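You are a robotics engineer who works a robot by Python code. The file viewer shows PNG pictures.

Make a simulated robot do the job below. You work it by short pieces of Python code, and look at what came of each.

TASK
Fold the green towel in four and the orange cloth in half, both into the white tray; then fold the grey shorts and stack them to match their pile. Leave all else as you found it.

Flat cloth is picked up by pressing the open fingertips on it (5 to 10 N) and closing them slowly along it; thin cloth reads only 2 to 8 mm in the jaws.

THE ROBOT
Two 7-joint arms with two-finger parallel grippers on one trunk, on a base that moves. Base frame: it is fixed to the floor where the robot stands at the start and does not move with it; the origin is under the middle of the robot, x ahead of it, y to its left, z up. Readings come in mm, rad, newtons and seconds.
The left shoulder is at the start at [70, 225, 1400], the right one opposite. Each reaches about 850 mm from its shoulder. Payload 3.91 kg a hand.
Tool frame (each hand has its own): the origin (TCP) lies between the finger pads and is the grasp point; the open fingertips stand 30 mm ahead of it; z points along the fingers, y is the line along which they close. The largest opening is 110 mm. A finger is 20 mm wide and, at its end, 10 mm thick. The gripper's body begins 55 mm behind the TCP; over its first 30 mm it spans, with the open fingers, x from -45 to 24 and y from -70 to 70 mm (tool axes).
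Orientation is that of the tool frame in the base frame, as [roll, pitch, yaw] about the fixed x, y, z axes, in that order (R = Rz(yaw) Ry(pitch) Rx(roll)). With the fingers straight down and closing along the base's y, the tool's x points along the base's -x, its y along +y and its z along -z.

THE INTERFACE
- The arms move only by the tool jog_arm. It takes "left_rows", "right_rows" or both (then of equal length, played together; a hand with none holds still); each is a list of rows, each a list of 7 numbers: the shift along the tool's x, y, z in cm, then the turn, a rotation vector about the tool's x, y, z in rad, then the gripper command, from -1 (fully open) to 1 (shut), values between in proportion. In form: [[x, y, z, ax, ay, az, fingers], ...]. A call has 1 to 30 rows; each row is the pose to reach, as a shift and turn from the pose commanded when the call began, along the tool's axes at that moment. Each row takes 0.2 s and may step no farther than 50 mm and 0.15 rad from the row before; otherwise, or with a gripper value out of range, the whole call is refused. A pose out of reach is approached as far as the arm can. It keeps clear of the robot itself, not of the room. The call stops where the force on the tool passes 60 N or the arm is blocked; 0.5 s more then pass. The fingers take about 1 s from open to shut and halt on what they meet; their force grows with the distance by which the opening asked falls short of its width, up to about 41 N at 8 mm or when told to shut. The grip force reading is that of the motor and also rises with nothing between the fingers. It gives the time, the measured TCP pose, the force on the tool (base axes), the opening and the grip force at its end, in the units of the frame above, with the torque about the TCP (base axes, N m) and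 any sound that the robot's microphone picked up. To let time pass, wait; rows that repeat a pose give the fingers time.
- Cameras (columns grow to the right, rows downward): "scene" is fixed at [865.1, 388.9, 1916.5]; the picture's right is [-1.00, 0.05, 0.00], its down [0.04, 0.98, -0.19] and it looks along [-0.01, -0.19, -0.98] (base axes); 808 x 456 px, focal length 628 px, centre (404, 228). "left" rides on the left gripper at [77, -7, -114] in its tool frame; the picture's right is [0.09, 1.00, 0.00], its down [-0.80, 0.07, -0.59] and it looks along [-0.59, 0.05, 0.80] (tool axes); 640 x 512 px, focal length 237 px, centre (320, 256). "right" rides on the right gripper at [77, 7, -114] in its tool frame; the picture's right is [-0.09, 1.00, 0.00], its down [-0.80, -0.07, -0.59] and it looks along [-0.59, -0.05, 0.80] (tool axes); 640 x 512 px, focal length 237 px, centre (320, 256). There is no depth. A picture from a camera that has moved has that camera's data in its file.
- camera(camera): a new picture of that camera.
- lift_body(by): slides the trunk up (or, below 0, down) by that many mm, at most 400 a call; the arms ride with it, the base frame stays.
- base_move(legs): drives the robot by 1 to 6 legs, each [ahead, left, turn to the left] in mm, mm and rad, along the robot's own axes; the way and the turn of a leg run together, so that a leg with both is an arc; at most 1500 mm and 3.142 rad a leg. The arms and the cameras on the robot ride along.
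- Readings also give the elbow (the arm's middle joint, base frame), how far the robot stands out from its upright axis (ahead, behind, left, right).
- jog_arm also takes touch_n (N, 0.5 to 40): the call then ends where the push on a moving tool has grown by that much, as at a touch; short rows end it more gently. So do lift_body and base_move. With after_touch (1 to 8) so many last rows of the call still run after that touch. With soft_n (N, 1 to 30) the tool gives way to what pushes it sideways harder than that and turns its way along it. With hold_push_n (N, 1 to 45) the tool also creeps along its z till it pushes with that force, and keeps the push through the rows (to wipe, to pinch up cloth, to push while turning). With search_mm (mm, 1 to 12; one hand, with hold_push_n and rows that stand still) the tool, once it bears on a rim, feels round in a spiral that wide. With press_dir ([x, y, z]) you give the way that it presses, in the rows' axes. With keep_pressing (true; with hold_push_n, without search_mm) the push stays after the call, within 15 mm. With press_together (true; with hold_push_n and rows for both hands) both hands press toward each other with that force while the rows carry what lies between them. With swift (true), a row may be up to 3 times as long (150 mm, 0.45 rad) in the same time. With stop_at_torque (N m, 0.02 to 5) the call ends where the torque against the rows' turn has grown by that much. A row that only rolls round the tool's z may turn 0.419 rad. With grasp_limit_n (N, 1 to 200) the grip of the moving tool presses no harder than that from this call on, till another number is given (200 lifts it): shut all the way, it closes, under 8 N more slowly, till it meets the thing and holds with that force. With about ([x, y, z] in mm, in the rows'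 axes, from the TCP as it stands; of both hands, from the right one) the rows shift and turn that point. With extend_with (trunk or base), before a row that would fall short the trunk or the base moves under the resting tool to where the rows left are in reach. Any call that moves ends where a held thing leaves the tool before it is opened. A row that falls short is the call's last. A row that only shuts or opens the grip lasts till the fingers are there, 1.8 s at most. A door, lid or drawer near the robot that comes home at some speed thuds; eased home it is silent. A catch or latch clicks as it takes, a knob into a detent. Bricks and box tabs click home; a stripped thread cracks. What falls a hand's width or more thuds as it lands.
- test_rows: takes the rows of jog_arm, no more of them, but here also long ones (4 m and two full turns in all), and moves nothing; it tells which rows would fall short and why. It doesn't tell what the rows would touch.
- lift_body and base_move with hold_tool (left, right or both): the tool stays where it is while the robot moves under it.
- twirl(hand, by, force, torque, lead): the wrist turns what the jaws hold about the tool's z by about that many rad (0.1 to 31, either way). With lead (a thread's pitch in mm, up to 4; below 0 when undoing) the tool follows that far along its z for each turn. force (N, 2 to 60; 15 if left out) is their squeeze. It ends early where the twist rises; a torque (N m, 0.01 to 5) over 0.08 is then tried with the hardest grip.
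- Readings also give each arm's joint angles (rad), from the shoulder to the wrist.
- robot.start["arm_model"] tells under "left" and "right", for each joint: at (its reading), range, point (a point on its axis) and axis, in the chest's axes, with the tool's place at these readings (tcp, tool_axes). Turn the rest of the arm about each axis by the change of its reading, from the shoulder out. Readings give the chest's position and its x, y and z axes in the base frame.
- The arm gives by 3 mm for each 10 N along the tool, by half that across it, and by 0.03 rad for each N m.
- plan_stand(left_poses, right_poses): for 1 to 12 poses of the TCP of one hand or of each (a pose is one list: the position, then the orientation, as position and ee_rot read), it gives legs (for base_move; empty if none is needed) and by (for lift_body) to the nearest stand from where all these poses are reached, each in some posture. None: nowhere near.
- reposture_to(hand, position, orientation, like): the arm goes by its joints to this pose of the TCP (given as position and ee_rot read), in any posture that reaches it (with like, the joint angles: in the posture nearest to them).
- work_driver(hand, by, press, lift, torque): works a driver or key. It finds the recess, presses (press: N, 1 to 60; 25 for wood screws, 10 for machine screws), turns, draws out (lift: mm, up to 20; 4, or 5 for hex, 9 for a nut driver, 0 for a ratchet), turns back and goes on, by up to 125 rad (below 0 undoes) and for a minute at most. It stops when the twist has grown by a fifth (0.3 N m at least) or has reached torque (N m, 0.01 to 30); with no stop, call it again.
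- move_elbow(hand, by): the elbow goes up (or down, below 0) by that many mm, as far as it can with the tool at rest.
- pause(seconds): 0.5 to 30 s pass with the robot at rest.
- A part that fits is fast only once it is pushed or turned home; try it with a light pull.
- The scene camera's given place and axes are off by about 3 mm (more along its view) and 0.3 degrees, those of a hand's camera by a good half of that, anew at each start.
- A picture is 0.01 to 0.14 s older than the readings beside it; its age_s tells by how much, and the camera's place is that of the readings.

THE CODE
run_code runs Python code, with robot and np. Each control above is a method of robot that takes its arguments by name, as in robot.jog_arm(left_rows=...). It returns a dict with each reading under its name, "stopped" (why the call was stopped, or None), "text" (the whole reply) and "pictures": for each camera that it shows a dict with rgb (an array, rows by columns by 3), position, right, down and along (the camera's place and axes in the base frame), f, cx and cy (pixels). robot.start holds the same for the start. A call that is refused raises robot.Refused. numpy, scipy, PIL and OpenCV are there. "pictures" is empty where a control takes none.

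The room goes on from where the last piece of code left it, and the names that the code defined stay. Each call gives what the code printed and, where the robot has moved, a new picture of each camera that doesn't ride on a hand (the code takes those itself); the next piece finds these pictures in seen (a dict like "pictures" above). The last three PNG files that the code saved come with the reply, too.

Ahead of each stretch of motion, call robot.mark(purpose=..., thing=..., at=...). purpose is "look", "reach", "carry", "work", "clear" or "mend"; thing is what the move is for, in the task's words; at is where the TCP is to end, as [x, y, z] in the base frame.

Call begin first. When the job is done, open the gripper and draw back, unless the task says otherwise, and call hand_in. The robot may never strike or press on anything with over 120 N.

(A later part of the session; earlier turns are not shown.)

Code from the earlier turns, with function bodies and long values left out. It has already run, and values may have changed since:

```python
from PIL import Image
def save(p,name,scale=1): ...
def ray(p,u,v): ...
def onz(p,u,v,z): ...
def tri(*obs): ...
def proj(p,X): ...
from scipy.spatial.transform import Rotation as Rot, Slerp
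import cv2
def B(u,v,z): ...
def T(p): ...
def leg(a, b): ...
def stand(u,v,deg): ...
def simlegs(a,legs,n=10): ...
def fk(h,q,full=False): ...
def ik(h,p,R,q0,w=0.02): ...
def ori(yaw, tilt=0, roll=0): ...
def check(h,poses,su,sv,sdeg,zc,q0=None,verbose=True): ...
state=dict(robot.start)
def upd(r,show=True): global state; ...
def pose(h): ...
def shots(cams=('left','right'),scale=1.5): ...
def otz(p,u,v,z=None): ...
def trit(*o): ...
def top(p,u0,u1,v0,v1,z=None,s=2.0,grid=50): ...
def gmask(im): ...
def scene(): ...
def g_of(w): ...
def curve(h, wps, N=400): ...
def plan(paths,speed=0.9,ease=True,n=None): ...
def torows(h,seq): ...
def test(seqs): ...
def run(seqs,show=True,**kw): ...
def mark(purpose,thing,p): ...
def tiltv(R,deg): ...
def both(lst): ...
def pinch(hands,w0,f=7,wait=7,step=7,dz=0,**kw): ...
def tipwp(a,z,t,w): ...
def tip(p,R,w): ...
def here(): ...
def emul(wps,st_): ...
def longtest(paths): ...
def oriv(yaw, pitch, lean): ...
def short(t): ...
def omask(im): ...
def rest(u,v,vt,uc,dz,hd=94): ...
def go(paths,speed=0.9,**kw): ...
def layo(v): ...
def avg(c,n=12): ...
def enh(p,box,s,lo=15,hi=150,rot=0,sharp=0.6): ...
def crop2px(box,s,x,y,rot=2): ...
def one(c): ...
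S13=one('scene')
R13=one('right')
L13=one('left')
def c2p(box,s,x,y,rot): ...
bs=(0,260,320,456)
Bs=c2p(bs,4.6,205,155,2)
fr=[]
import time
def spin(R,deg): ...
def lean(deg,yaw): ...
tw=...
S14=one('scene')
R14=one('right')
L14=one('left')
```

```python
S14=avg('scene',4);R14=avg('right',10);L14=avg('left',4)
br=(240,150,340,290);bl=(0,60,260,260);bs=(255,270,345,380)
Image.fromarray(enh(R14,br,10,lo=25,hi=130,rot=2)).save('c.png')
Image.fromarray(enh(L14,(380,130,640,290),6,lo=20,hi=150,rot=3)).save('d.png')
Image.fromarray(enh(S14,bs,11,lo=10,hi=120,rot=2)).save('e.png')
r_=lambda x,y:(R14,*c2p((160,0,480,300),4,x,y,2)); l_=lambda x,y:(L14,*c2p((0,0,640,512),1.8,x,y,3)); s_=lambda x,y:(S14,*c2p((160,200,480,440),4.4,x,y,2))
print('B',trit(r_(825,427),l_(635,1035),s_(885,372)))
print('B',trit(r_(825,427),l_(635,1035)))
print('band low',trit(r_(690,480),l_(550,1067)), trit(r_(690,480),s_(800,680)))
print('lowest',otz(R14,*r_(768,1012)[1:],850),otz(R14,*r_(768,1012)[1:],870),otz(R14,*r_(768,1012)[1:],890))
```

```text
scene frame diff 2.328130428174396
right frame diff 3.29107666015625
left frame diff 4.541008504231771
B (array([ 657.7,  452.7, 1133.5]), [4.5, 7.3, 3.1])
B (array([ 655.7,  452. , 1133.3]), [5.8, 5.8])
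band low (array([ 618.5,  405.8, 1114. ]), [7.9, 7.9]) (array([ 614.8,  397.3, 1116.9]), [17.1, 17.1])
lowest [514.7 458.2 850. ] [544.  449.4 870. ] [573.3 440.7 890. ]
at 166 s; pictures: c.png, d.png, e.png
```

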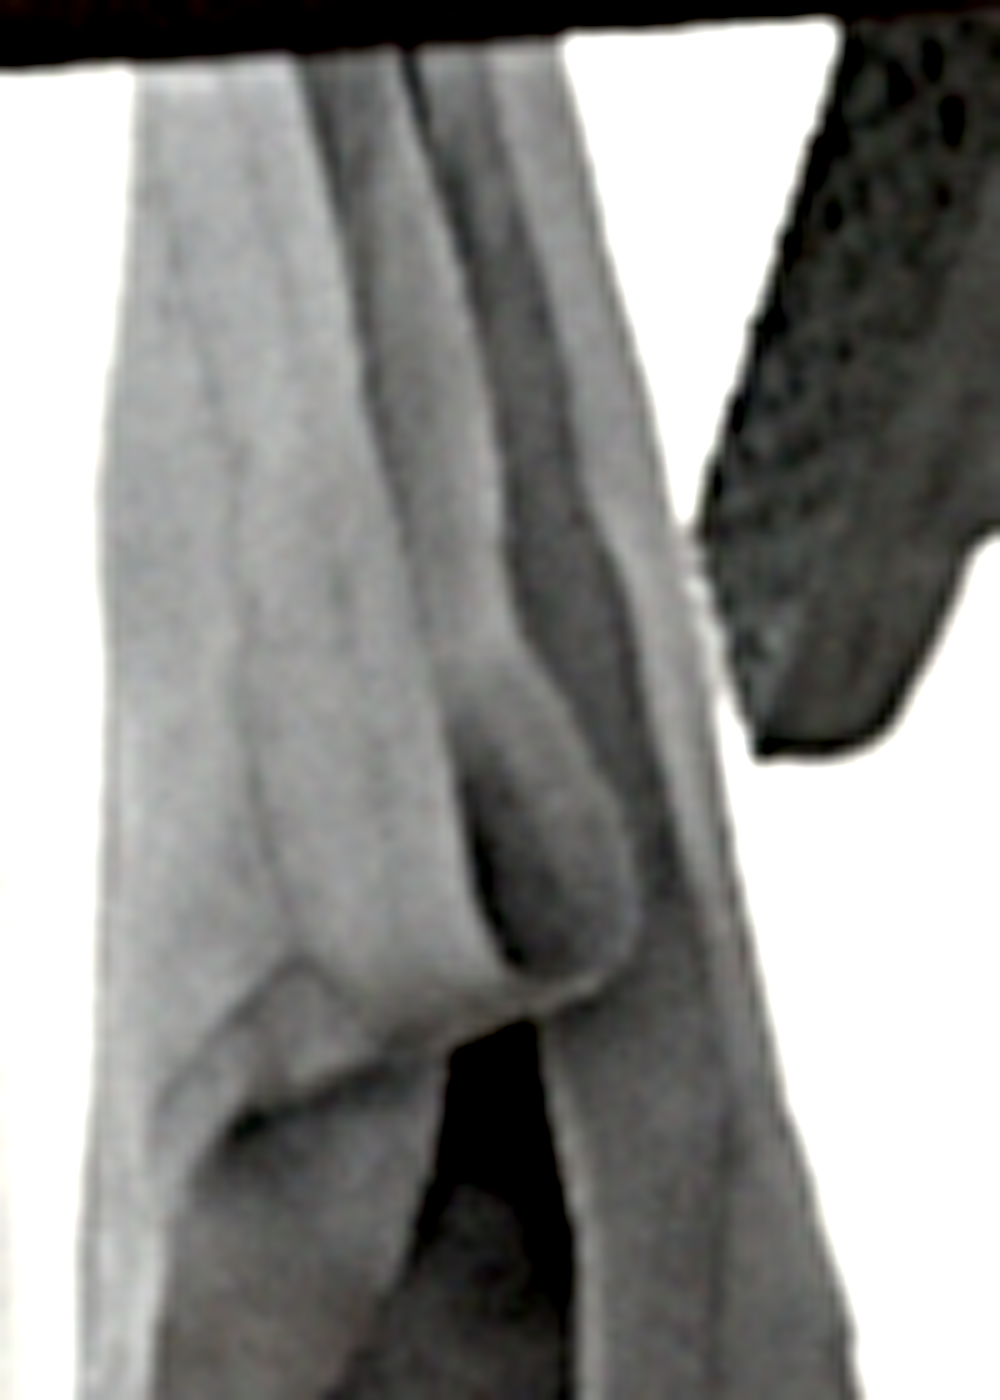

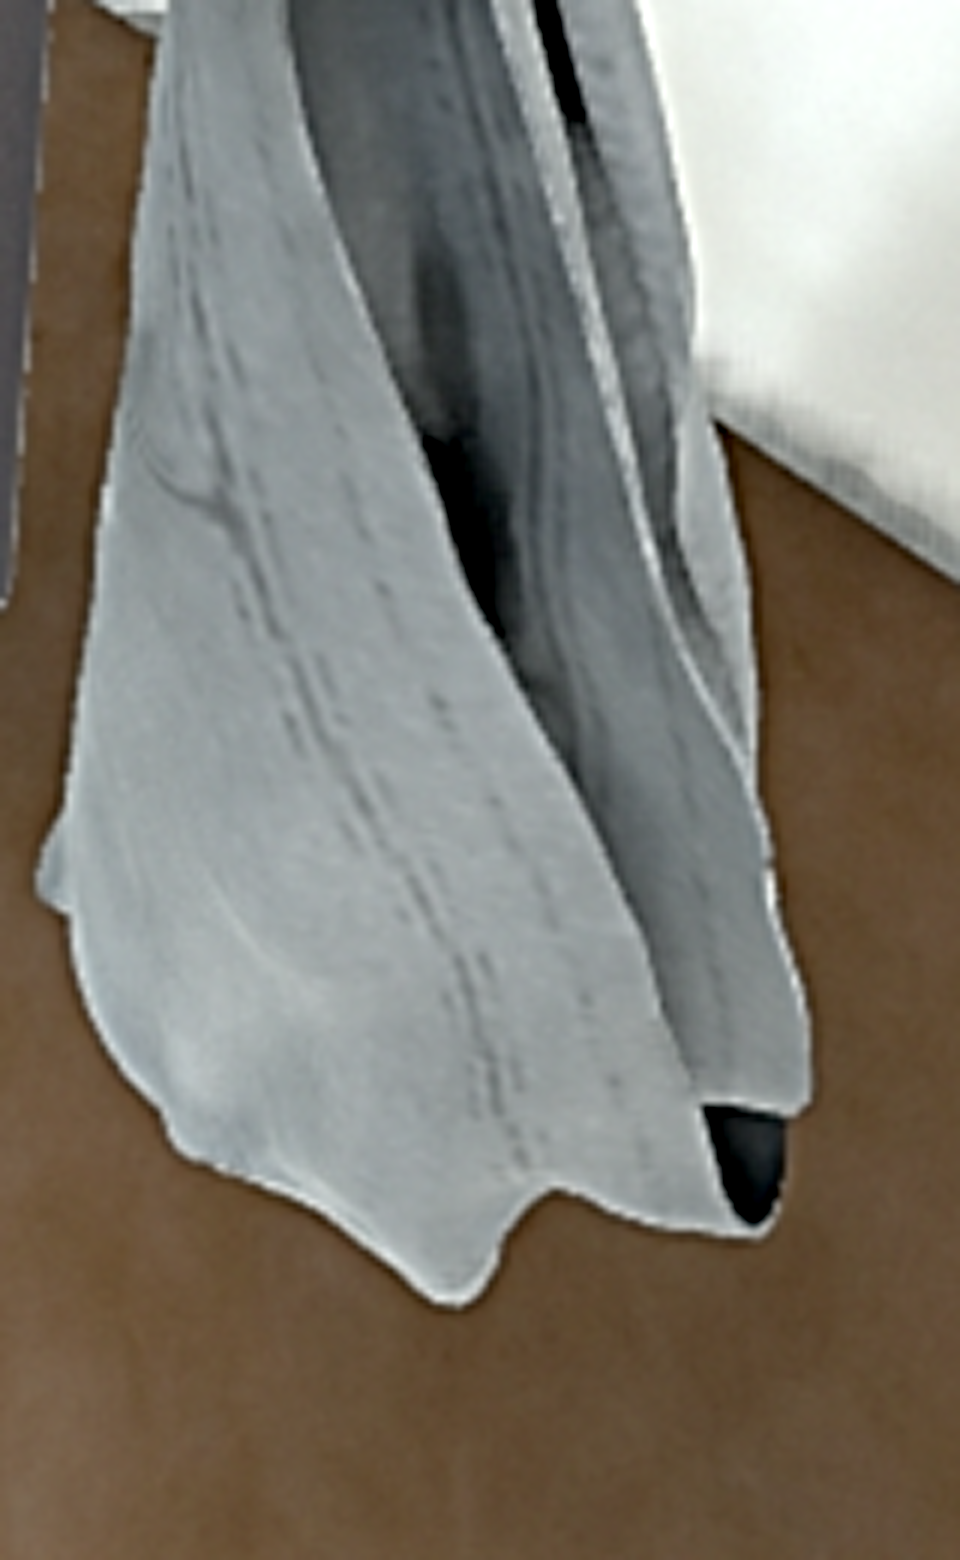

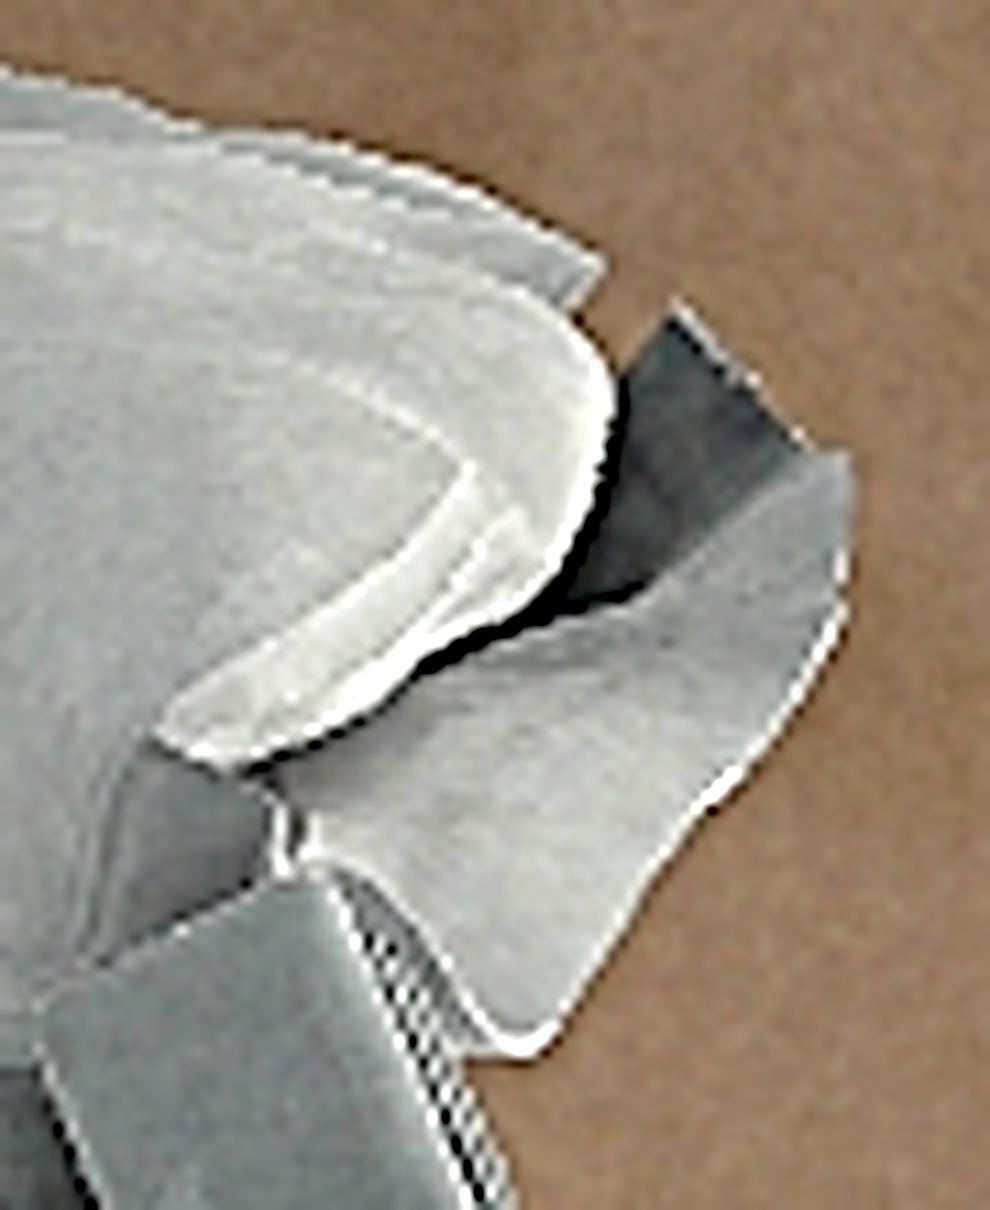

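```python
r_=lambda x,y:(R14,*c2p(br,10,x,y,2)); l_=lambda x,y:(L14,*c2p((380,130,640,290),6,x,y,3)); s_=lambda x,y:(S14,*c2p(bs,11,x,y,2))
print('bottom',trit(r_(530,985),l_(760,1235),s_(845,462)))
print('far kink',trit(r_(628,850),l_(808,1110),s_(675,305)))
print('seam',trit(r_(300,965),l_(540,1188)))
print('side',trit(r_(200,1150),l_(455,1305),s_(525,1050)))
# run of both waist edges: match right-camera rays with the left-camera edge polylines
def match(rp,poly):
    best=None
    for a,b in zip(poly[:-1],poly[1:]):
        for t in np.linspace(0,1,40):
            x,e=trit(rp,l_(*(np.array(a)*(1-t)+np.array(b)*t)))
            if best is None or e[0]<best[1]: best=(x,e[0])
    return best
print('chest',proj(R14,B(545,451,1475)))
for z in(1150,1180,1220):
    print(z,'near edge',[otz(*l_(*q),z) for q in[(720,1170),(690,1080),(645,940),(570,780)]])
```

```text
bottom (array([ 659.4,  433.2, 1135.6]), [2.5, 6.1, 6.1])
far kink (array([ 651.6,  454.6, 1151.4]), [1.5, 1.4, 1.3])
seam (array([ 616.5,  411.5, 1135.7]), [0.6, 0.6])
side (array([ 612.4,  387. , 1110.1]), [7.2, 2.1, 8.8])
chest [314.2 359.6]
1150 near edge [array([ 642.5,  434.1, 1150. ]), array([ 632.2,  442.3, 1150. ]), array([ 615. ,  456.5, 1150. ]), array([ 588.2,  471.5, 1150. ])]
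1180 near edge [array([ 640.7,  427.4, 1180. ]), array([ 631.2,  435. , 1180. ]), array([ 615.2,  448.2, 1180. ]), array([ 590.3,  462.1, 1180. ])]
1220 near edge [array([ 638.4,  418.4, 1220. ]), array([ 629.8,  425.2, 1220. ]), array([ 615.4,  437.1, 1220. ]), array([ 593.1,  449.6, 1220. ])]
at 166 s; pictures: none, as the robot has not moved
```

```python
RB=ori(191,68); X0=np.array([651,440,1156.]); dB=RB[:,2]
pre=tip(X0-40*dB,RB,56)
mark('reach','grey shorts',pre[0])
go({'right':[((790,425,1195),ori(184,66),60),pre]},speed=0.8)
R15=avg('right',8); S15=one('scene')
im=enh(R15,(220,110,420,290),6.5,lo=25,hi=140,rot=2)
for X in[X0,X0+25*dB,(659.4,433.2,1135.6),(651.6,454.6,1151.4),(616.5,411.5,1135.7)]:
    q=proj(R15,B(*X)); cv2.circle(im,(int((420-q[0])*6.5),int((290-q[1])*6.5)),6,(255,0,0),2)
Image.fromarray(im).save('c.png')
Image.fromarray(enh(S15,(150,260,350,400),7,lo=10,hi=120,rot=2)).save('e.png')
```

```text
7 rows: every row is in reach
t=168.0 stopped=None base uv=[ 863.6 -113. ] 91.6 chest z=1442
   left [ 544.7  425.1 1490.6] fingers [-0.    0.87 -0.5 ] fwd [-0.97 -0.13 -0.23] w 3.1 gf 13.0 F [-1.  -1.2 -1.8] q [ 2.61  1.27 -2.    2.11 -1.17 -0.21 -2.1 ]
   right [ 714.   452.7 1182.8] fingers [-0.91 -0.18 -0.37] fwd [-0.37 -0.07  0.93] w 56.9 gf 0.2 F [ 3.1 -0.8 -1.8] q [ 1.18  0.21 -1.26  0.97 -0.91  0.6   0.59]
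  >> ["right joints allow a turn about the tool's z of: [2.967, -4.887]"]
right frame diff 3.6372639973958334
at 169 s; pictures: scene, c.png, e.png
```

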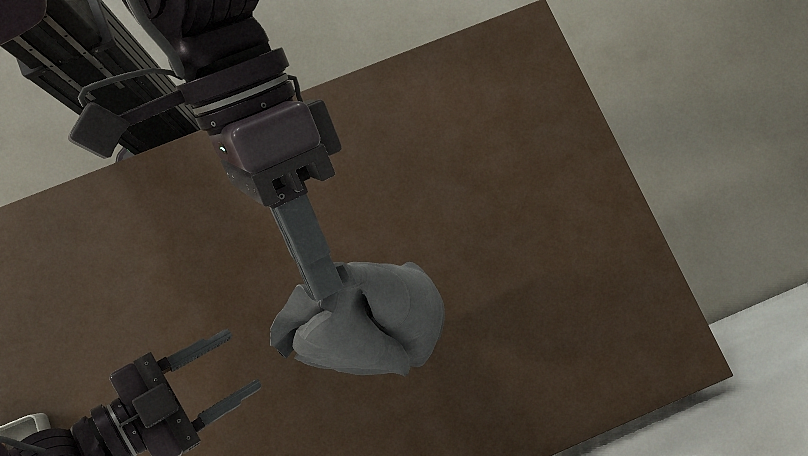

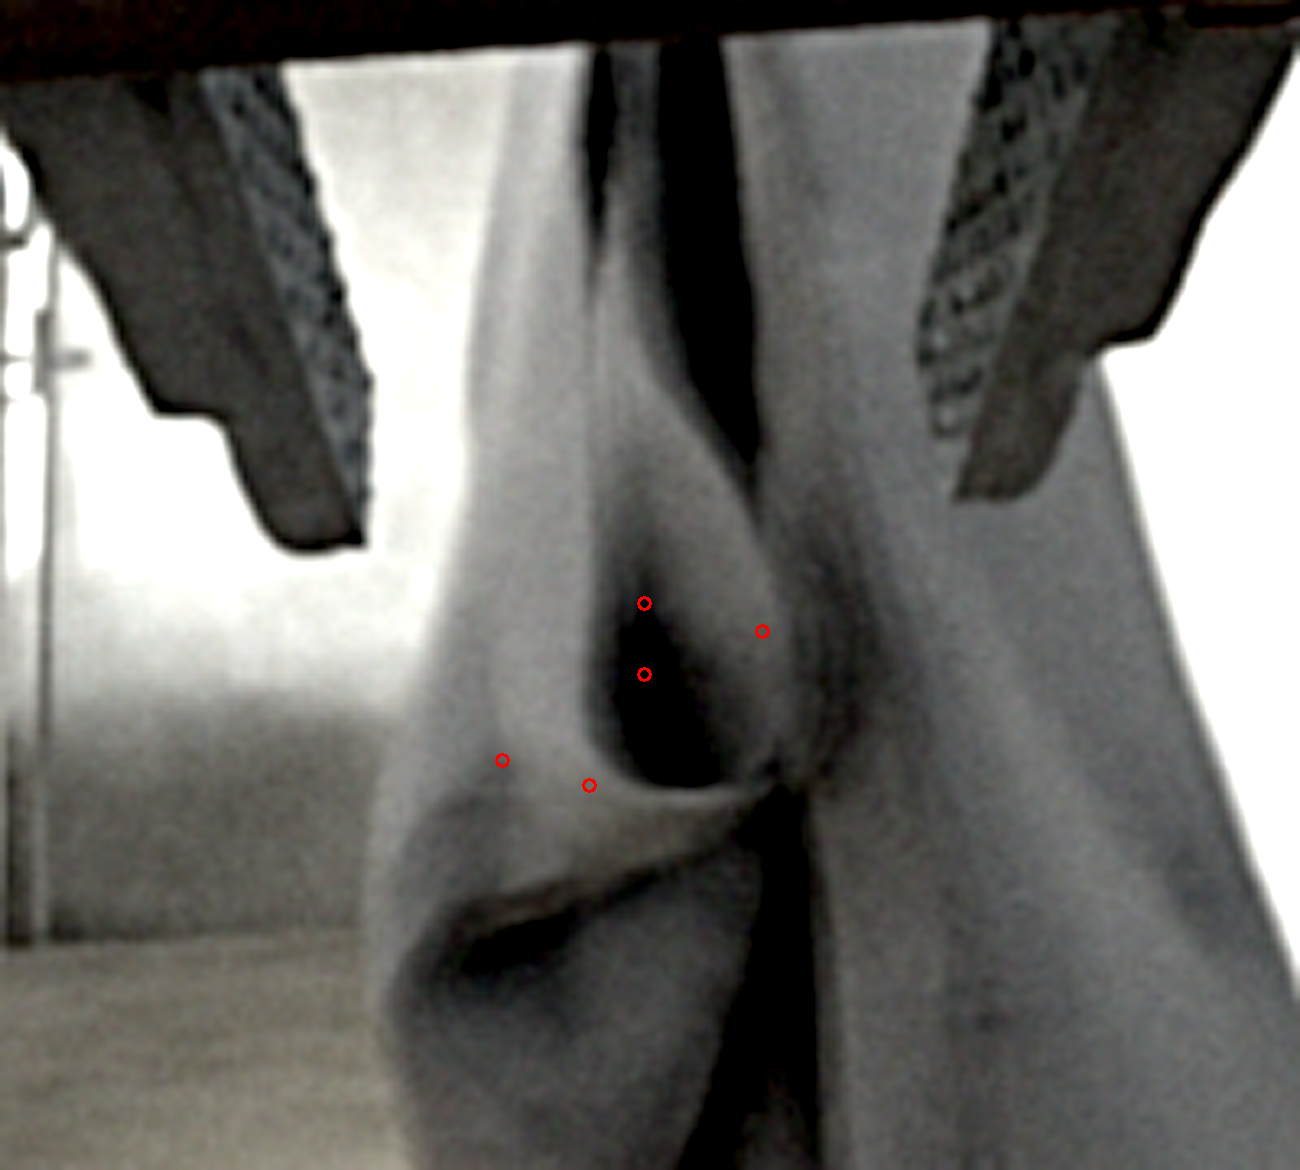

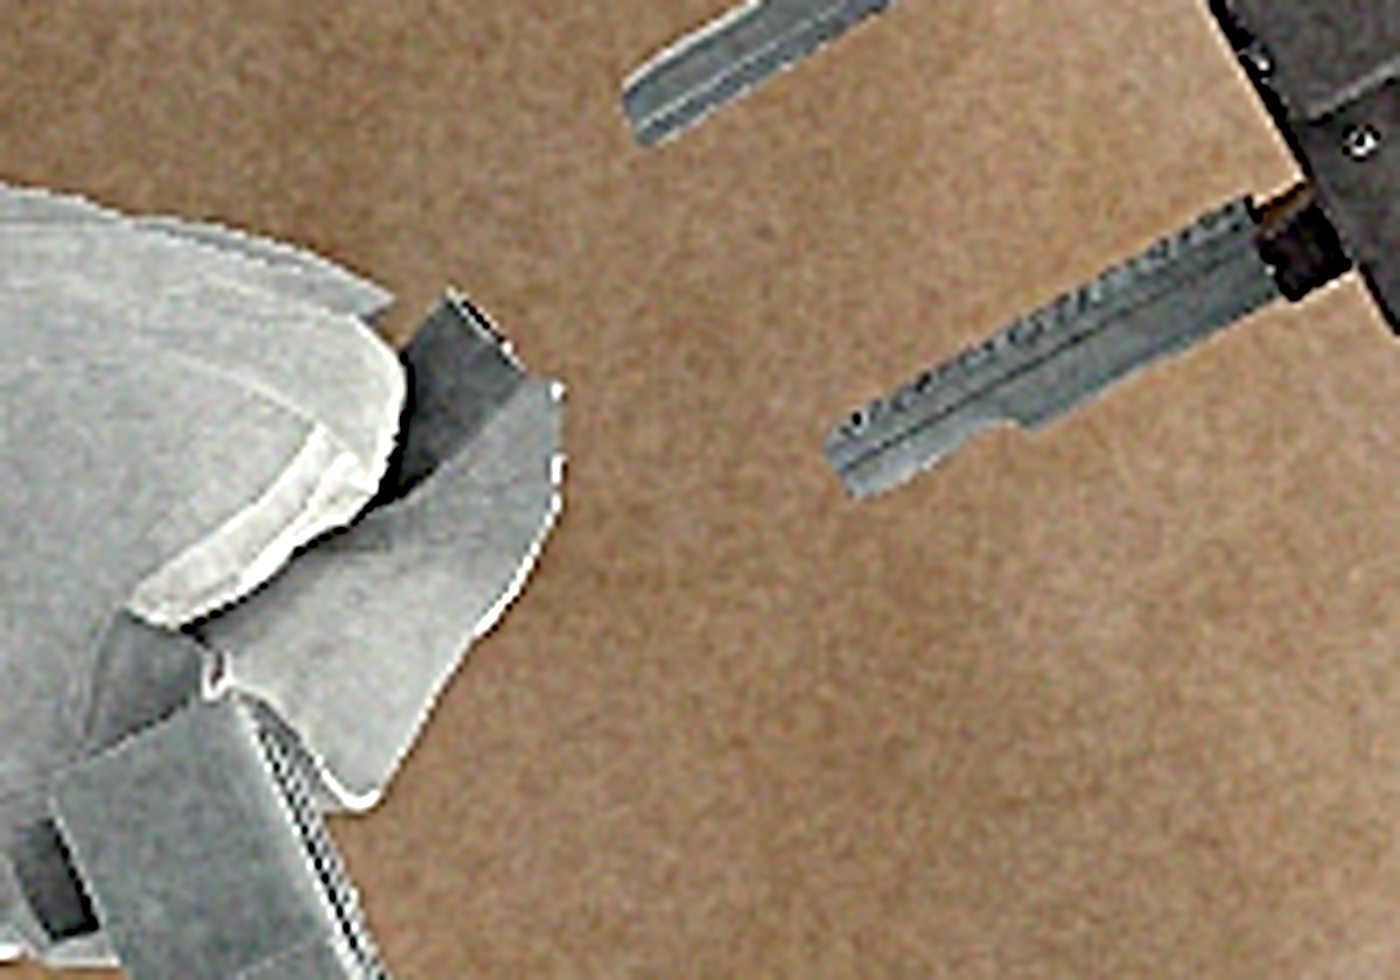

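```python
r5=lambda x,y:(R15,*c2p((220,110,420,290),6.5,x,y,2))
for q in[(530,350),(600,530),(645,750)]:
    best=min((trit(r_(*q),r5(x,y)) for x,y in zip(np.interp(range(40,520,5),[40,300,500],[725,757,762]),range(40,520,5))),key=lambda t:t[1][0])
    print(best,'depth past the waist edge',(best[0]-X0)@dB)
print('loop',trit(r_(560,985),r5(690,793)))
```

```text
(array([ 632.5,  455.8, 1232.5]), [0.2, 0.2]) depth past the waist edge -14.60026359634799
(array([ 649.6,  457.7, 1200.9]), [0.0, 0.0]) depth past the waist edge -18.697615476965506
(array([ 660.4,  456.9, 1166.9]), [0.1, 0.1]) depth past the waist edge -15.619077976967231
loop (array([ 650.1,  443.7, 1132.9]), [0.1, 0.1])
at 169 s; pictures: none, as the robot has not moved
```

```python
pR,RRn=pose('right'); tgt=tip(X0+[0,1,-1]+24*dB,RB,52)[0]
mark('reach','grey shorts',tgt)
sq=[(pR+(tgt-pR)*s,RB,w) for s,w in[(0.25,54),(0.6,52),(0.88,52),(1,52),(1,28),(1,0)]]
r=test({'right':sq}); assert 'every row' in r['text']
run({'right':sq})
R16=avg('right',6); L16=one('left')
Image.fromarray(enh(R16,(220,110,420,290),6,lo=15,hi=130,rot=2)).save('c.png')
Image.fromarray(enh(L16,(380,100,640,290),5,lo=20,hi=150,rot=3)).save('d.png')
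```

```text
6 rows: every row is in reach
t=172.9 stopped=None base uv=[ 863.6 -113. ] 91.6 chest z=1442
   left [ 544.3  425.5 1490.3] fingers [-0.    0.87 -0.5 ] fwd [-0.97 -0.13 -0.23] w 3.1 gf 12.7 F [-1.7 -0.9 -1.2] q [ 2.61  1.27 -2.    2.11 -1.17 -0.21 -2.1 ]
   right [ 656.5  441.3 1157.5] fingers [-0.91 -0.18 -0.37] fwd [-0.37 -0.07  0.93] w 3.1 gf 31.9 F [ 2.2 -1.2 -2.4] q [ 1.16  0.04 -1.31  0.83 -0.84  0.58  0.58]
  >> ['left_mean force: [-1.31, -1.34, -1.19]', 'right_mean force: [2.67, -0.64, -1.79]', "right joints allow a turn about the tool's z of: [3.142, -4.887]"]
right frame diff 3.757065836588542
at 174 s; pictures: scene, c.png, d.png
```

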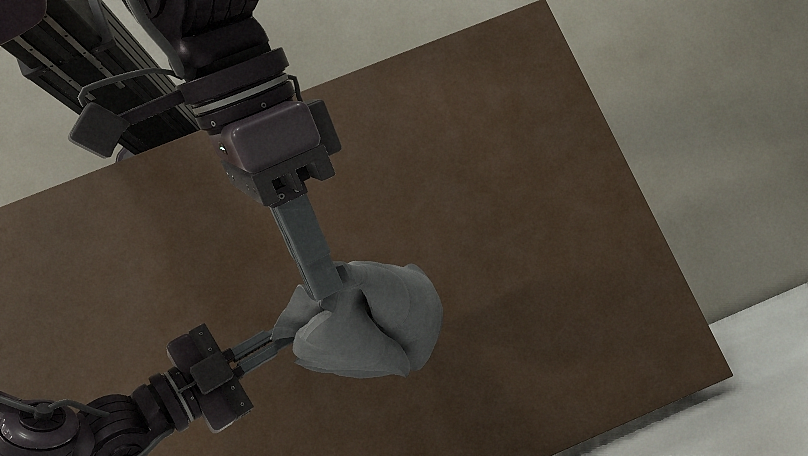

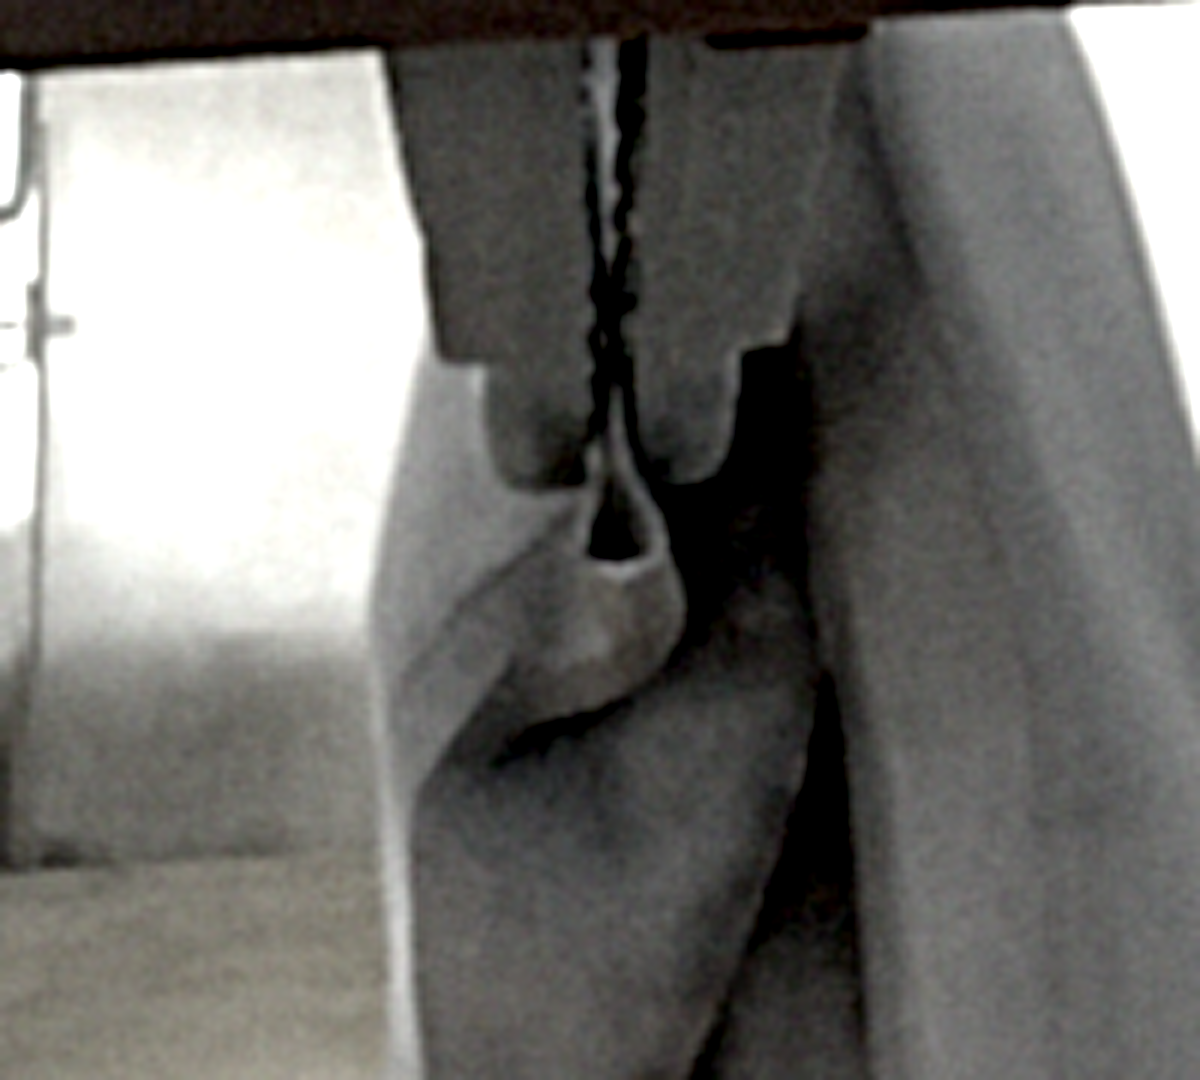

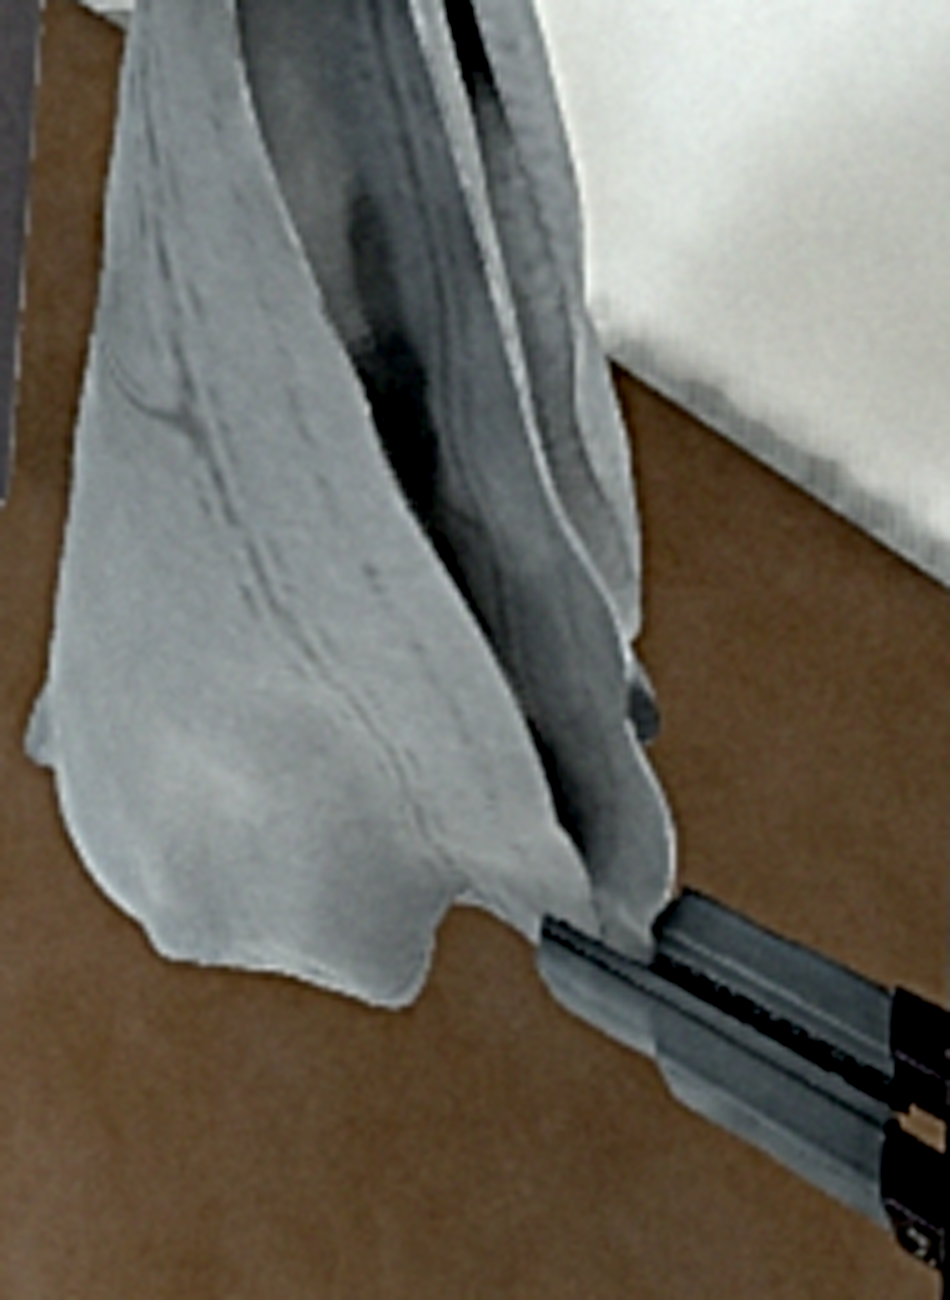

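```python
def tips(h):
    p,R=pose(h); return p+30*R[:,2]
tl0=tips('left');tr0=tips('right');print(tl0,tr0,np.linalg.norm(tl0-tr0))
def spread(vend=250,zend=1350,ln=52):
    Lw=[];Rw=[]
    for s,a,d in[(0.25,33,332),(0.5,52,332),(0.75,71,335),(1,90,340)]:
        l=tl0+(np.array([694,vend,zend])-tl0)*s
        r=l+d*np.array([np.sin(np.radians(a)),0,-np.cos(np.radians(a))])+[0,-15*(1-s),0]
        Lw.append(tip(l,lean(60+(ln-60)*s,-165*(1-s)),0))
        Rw.append(tip(r,Rot.from_euler('x',ln*s,degrees=True).as_matrix()@ori(180+11*(1-s)**2,68*(1-s)),0))
    return {'left':Lw,'right':Rw}
for a in[(250,1350,52),(280,1350,52),(250,1350,62),(280,1340,65)]:
    print(a,short(test(plan(spread(*a),speed=0.8))['text']))
```

```text
[ 544.3  451.5 1475.4] [ 629.2  436.  1146.3] 340.17994652877906
26 rows: left hand would fall short: row 14, 15, 16, 17, 18, 19, 20, 21, 22, 23, 24, 25, 26 (row 14: joint 4, 5 at its end (1 is at the shoulder); short by 12.0 mm and 0.122 rad; the last pose is in reach with the trunk moved by -150.0 mm; with extend_with the robot looks for a place from which the rows are in reach)
right hand would fall short: row 18, 19, 20, 21, 22, 23, 24, 25, 26 (row 18: joint 4, 5 at its end (1 is at the shoulder); short by 17.0 mm and 0.052 rad; the last pose is in reach with the trunk moved by -200.0 mm; with extend_with the robot looks for a place from which the rows are in reach)
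(250, 1350, 52) left 14, 15, 16, 17, 18, 19, 20, 21, 22, 23, 24, 25, 26 : joint 4, 5 at its end (1 is at the shoulder); short by 12.0 | right18, 19, 20, 21, 22, 23, 24, 25, 26 : joint 4, 5 at its end (1 is at the shoulder); short by 17.0
26 rows: left hand would fall short: row 16, 17, 18, 19, 20, 21, 22, 23, 24, 25, 26 (row 16: joint 4, 5 at its end (1 is at the shoulder); short by 12.0 mm and 0.122 rad; the last pose is in reach with the trunk moved by -150.0 mm; with extend_with the robot looks for a place from which the rows are in reach)
right hand would fall short: row 19, 20, 21, 22, 23, 24, 25, 26 (row 19: joint 4, 5 at its end (1 is at the shoulder); short by 13.0 mm and 0.052 rad; the last pose is in reach with the trunk moved by -150.0 mm; with extend_with the robot looks for a place from which the rows are in reach)
(280, 1350, 52) left 16, 17, 18, 19, 20, 21, 22, 23, 24, 25, 26 : joint 4, 5 at its end (1 is at the shoulder); short by 12.0 | right19, 20, 21, 22, 23, 24, 25, 26 : joint 4, 5 at its end (1 is at the shoulder); short by 13.0
26 rows: left hand would fall short: row 12, 13, 14, 15, 16, 17, 18, 19, 20, 21, 22, 23, 24, 25, 26 (row 12: joint 4 at its end (1 is at the shoulder); short by 10.0 mm and 0.087 rad; the last pose is in reach with the trunk moved by -200.0 mm; with extend_with the robot looks for a place from which the rows are in reach)
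right hand would fall short: row 17, 18, 19, 20, 21, 22, 23, 24, 25, 26 (row 17: joint 4 at its end (1 is at the shoulder); short by 18.0 mm and 0.07 rad; the last pose is in reach with the trunk moved by -250.0 mm; with extend_with the robot looks for a place from which the rows are in reach)
(250, 1350, 62) left 12, 13, 14, 15, 16, 17, 18, 19, 20, 21, 22, 23, 24, 25, 26 : joint 4 at its end (1 is at the shoulder); short by 10.0 | right17, 18, 19, 20, 21, 22, 23, 24, 25, 26 : joint 4 at its end (1 is at the shoulder); short by 18.0
26 rows: left hand would fall short: row 13, 14, 15, 16, 17, 18, 19, 20, 21, 22, 23, 24, 25, 26 (row 13: joint 4, 5 at its end (1 is at the shoulder); short by 9.0 mm and 0.087 rad; the last pose is in reach with the trunk moved by -200.0 mm; with extend_with the robot looks for a place from which the rows are in reach)
right hand would fall short: row 18, 19, 20, 21, 22, 23, 24, 25, 26 (row 18: joint 4, 5 at its end (1 is at the shoulder); short by 15.0 mm and 0.052 rad; the last pose is in reach with the trunk moved by -250.0 mm; with extend_with the robot looks for a place from which the rows are in reach)
(280, 1340, 65) left 13, 14, 15, 16, 17, 18, 19, 20, 21, 22, 23, 24, 25, 26 : joint 4, 5 at its end (1 is at the shoulder); short by 9.0 | right18, 19, 20, 21, 22, 23, 24, 25, 26 : joint 4, 5 at its end (1 is at the shoulder); short by 15.0
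at 175 s; pictures: scene
```

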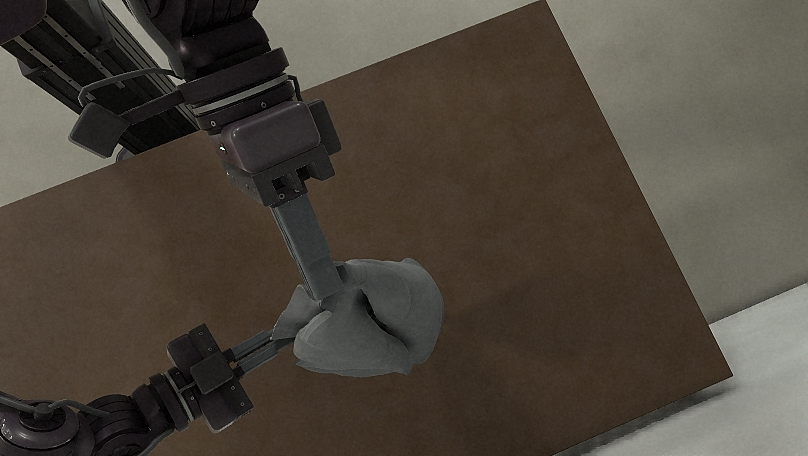

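```python
for a in[(380,1330,35),(380,1330,45),(400,1330,40),(420,1330,45),(450,1330,45),(380,1330,25),(350,1330,25)]:
    sp=spread(*a); print(a,short(robot.test_rows(**{h+'_rows':torows(h,s) for h,s in plan(sp,speed=0.9).items()})['text']))
```

```text
(380, 1330, 35) OK
(380, 1330, 45) OK
(400, 1330, 40) OK
(420, 1330, 45) OK
(450, 1330, 45) OK
(380, 1330, 25) OK
(350, 1330, 25) OK
at 175 s; pictures: scene
```

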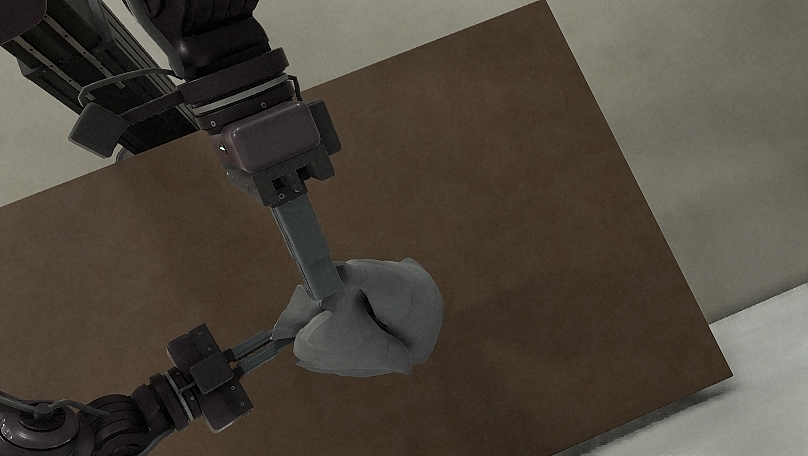

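```python
sp=spread(355,1345,27)
mark('work','grey shorts',sp['right'][-1][0])
go(sp,speed=0.8)
print(tips('left'),tips('right'),np.linalg.norm(tips('left')-tips('right')))
upd(robot.pause(seconds=1.5),False)
L17=one('left');R17=one('right');S17=one('scene')
Image.fromarray(enh(L17,(0,0,640,300),2.2,lo=10,hi=170,rot=0)).save('c.png')
Image.fromarray(enh(R17,(0,0,640,300),2.2,lo=10,hi=170,rot=0)).save('d.png')
Image.fromarray(enh(S17,(0,150,400,456),3.5,lo=10,hi=140,rot=2)).save('e.png')
```

```text
26 rows: every row is in reach
t=181.1 stopped=None base uv=[ 863.6 -113. ] 91.6 chest z=1443
   left [ 695.3  341.4 1371.9] fingers [-0.    0.45 -0.89] fwd [ 1. -0. -0.] w 3.1 gf 12.5 F [-1.2 -0.5 -0.5] q [ 2.55  0.74 -2.03  2.2  -1.26  0.23  1.38]
   right [1034.1  341.1 1371.2] fingers [ 0.    0.45 -0.89] fwd [-1.  0. -0.] w 3.1 gf 31.6 F [-1.1 -0.9 -0.5] q [ 2.39  0.9  -1.83  2.24 -1.46  0.17  1.36]
  >> ["left joints allow a turn about the tool's z of: [4.538, -1.571]", "right joints allow a turn about the tool's z of: [1.571, -4.363]"]
[ 695.2  355.  1345.2] [1034.2  354.7 1344.5] 338.96099183919137
at 183 s; pictures: scene, c.png, d.png, e.png
```

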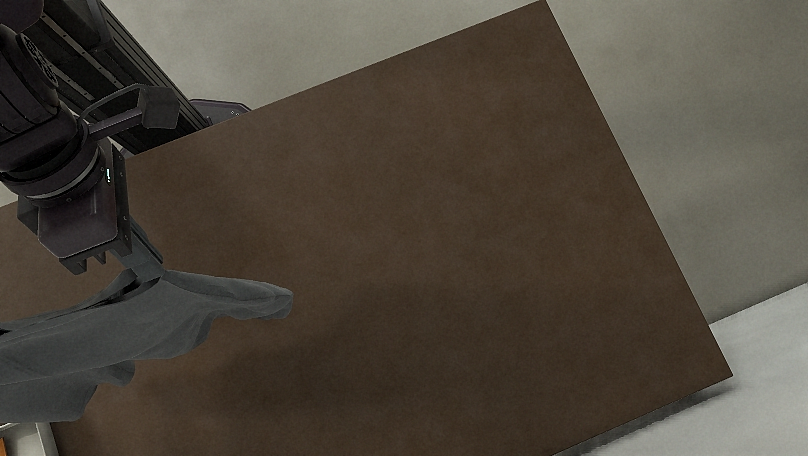

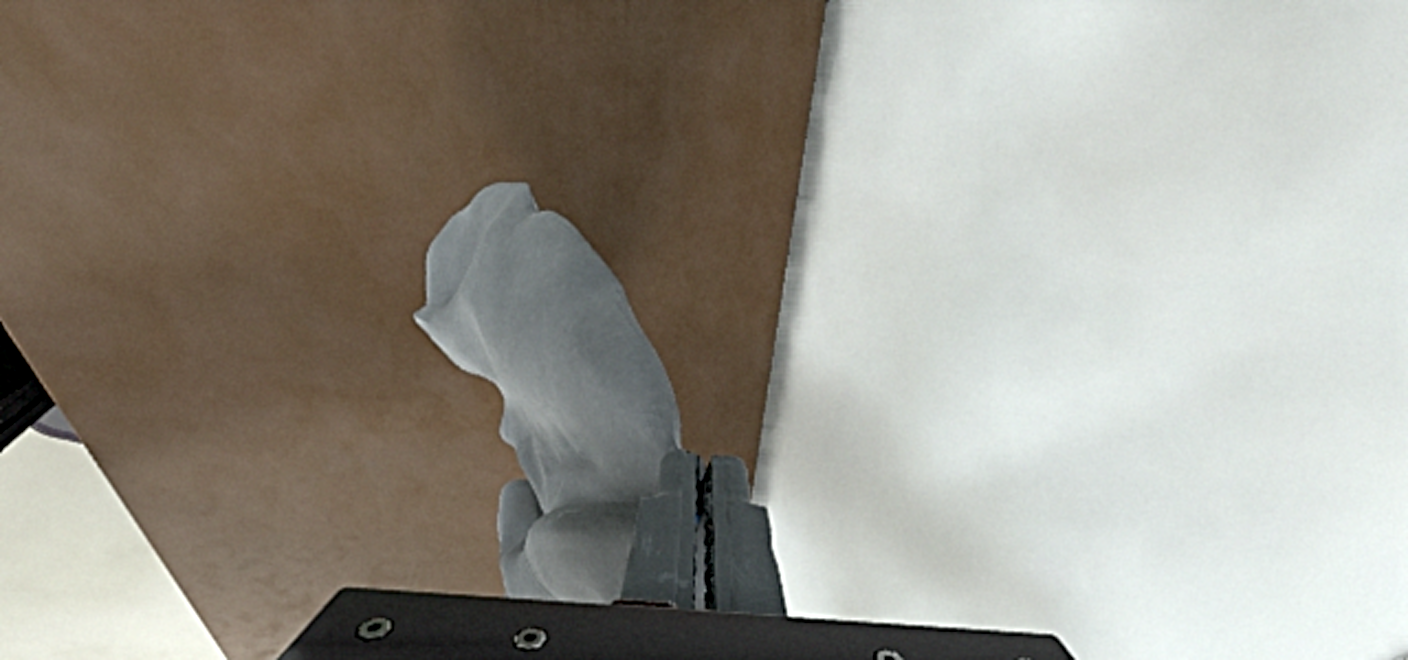

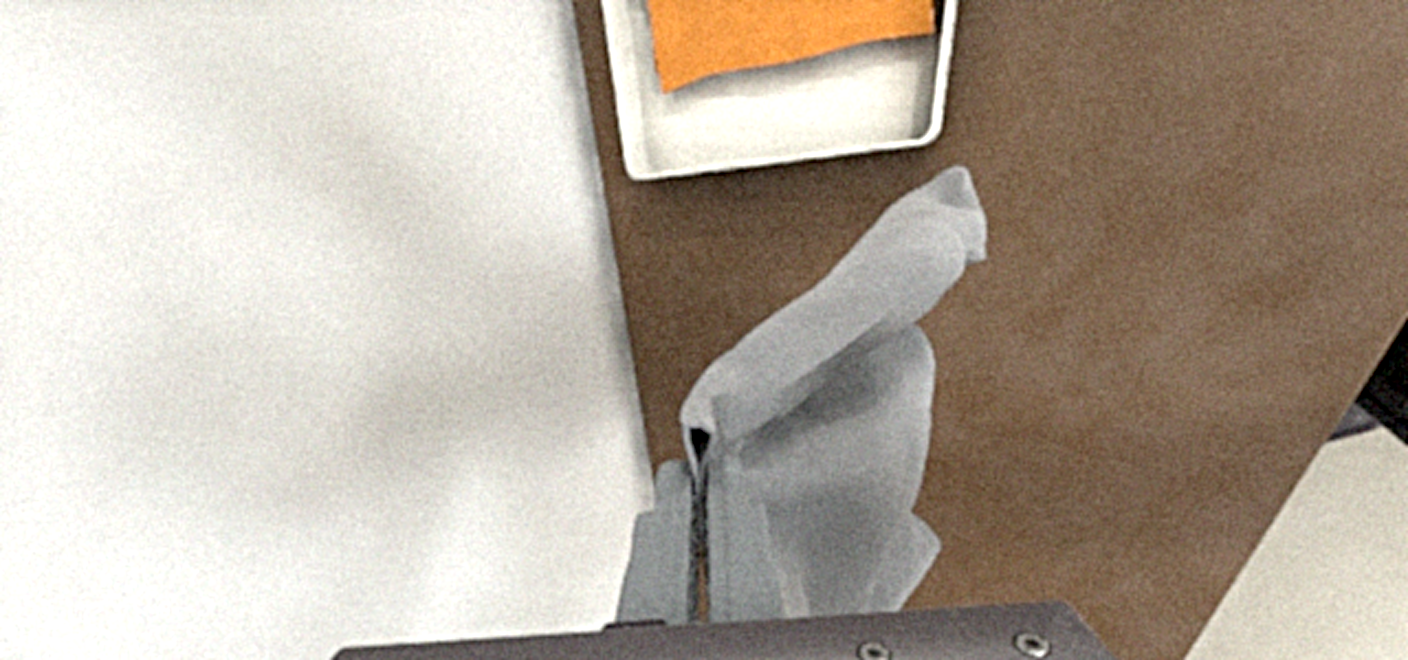

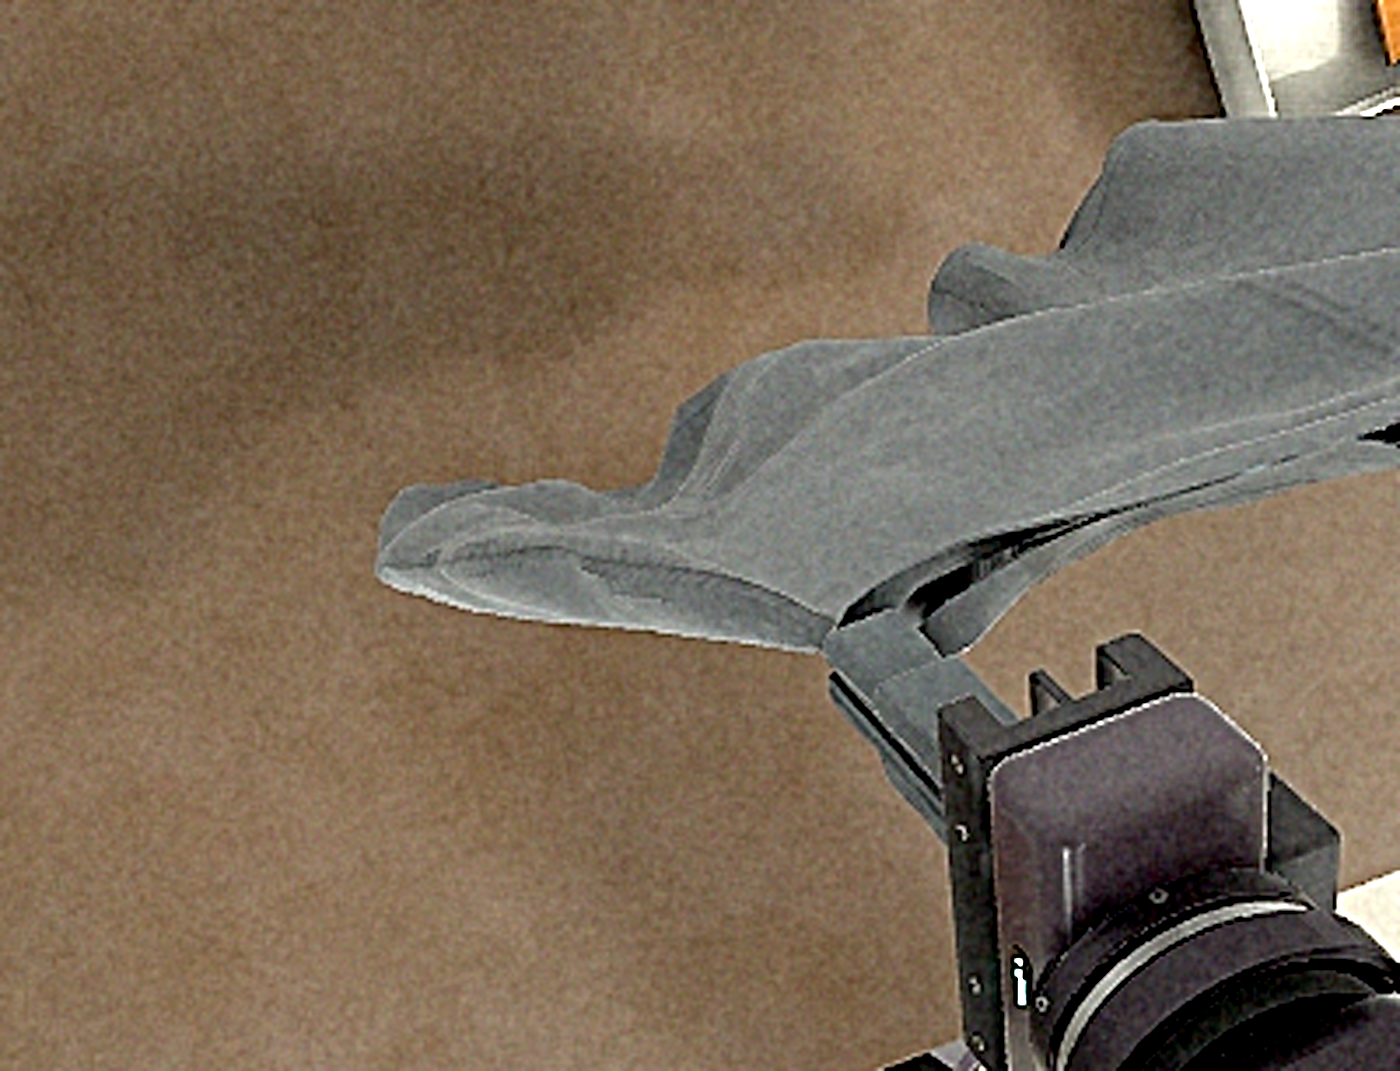

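```python
def pair(uc,lst,half=170):
    return {'left':[tip((uc-half,v,z),lean(t,0),w) for v,z,t,w in lst],'right':[tip((uc+half,v,z),lean(t,180),w) for v,z,t,w in lst]}
for zc in(1243,1200):
    dr=pair(620,[(-70,1345-(1443-zc)-110,22,0),(-30,930,10,0),(20,860,-3,0),(60,822,-14,0)])
    print(zc,short(longtest({h:emul(w,(620,-540,90,zc)) for h,w in dr.items()})))
mark('work','grey shorts',(790,-86,1371))
upd(robot.base_move(legs=[leg(state['robot x, y, heading'],stand(620,-540,90))]))
print(tips('left'),tips('right'))
shots()
```

```text
1243 left 4  joint 3 at its end (1 is at the shoulder); short by 4.0
1200 OK
t=187.6 stopped=None base uv=[ 621.3 -530.7] 90.4 chest z=1443
   left [ 468.   -77.4 1373.1] fingers [ 0.01  0.46 -0.89] fwd [ 1.   -0.03 -0.  ] w 3.1 gf 12.0 F [ 0.   0.4 -0.5] q [ 2.55  0.74 -2.03  2.2  -1.26  0.23  1.38]
   right [ 806.2  -86.9 1372.2] fingers [ 0.01  0.45 -0.89] fwd [-1.    0.03 -0.  ] w 3.1 gf 31.6 F [-0.8 -1.1 -1.2] q [ 2.39  0.9  -1.83  2.25 -1.46  0.17  1.36]
[ 468.3  -63.7 1346.4] [ 806.6  -73.2 1345.5]
at 188 s; pictures: scene, left.png, right.png
```

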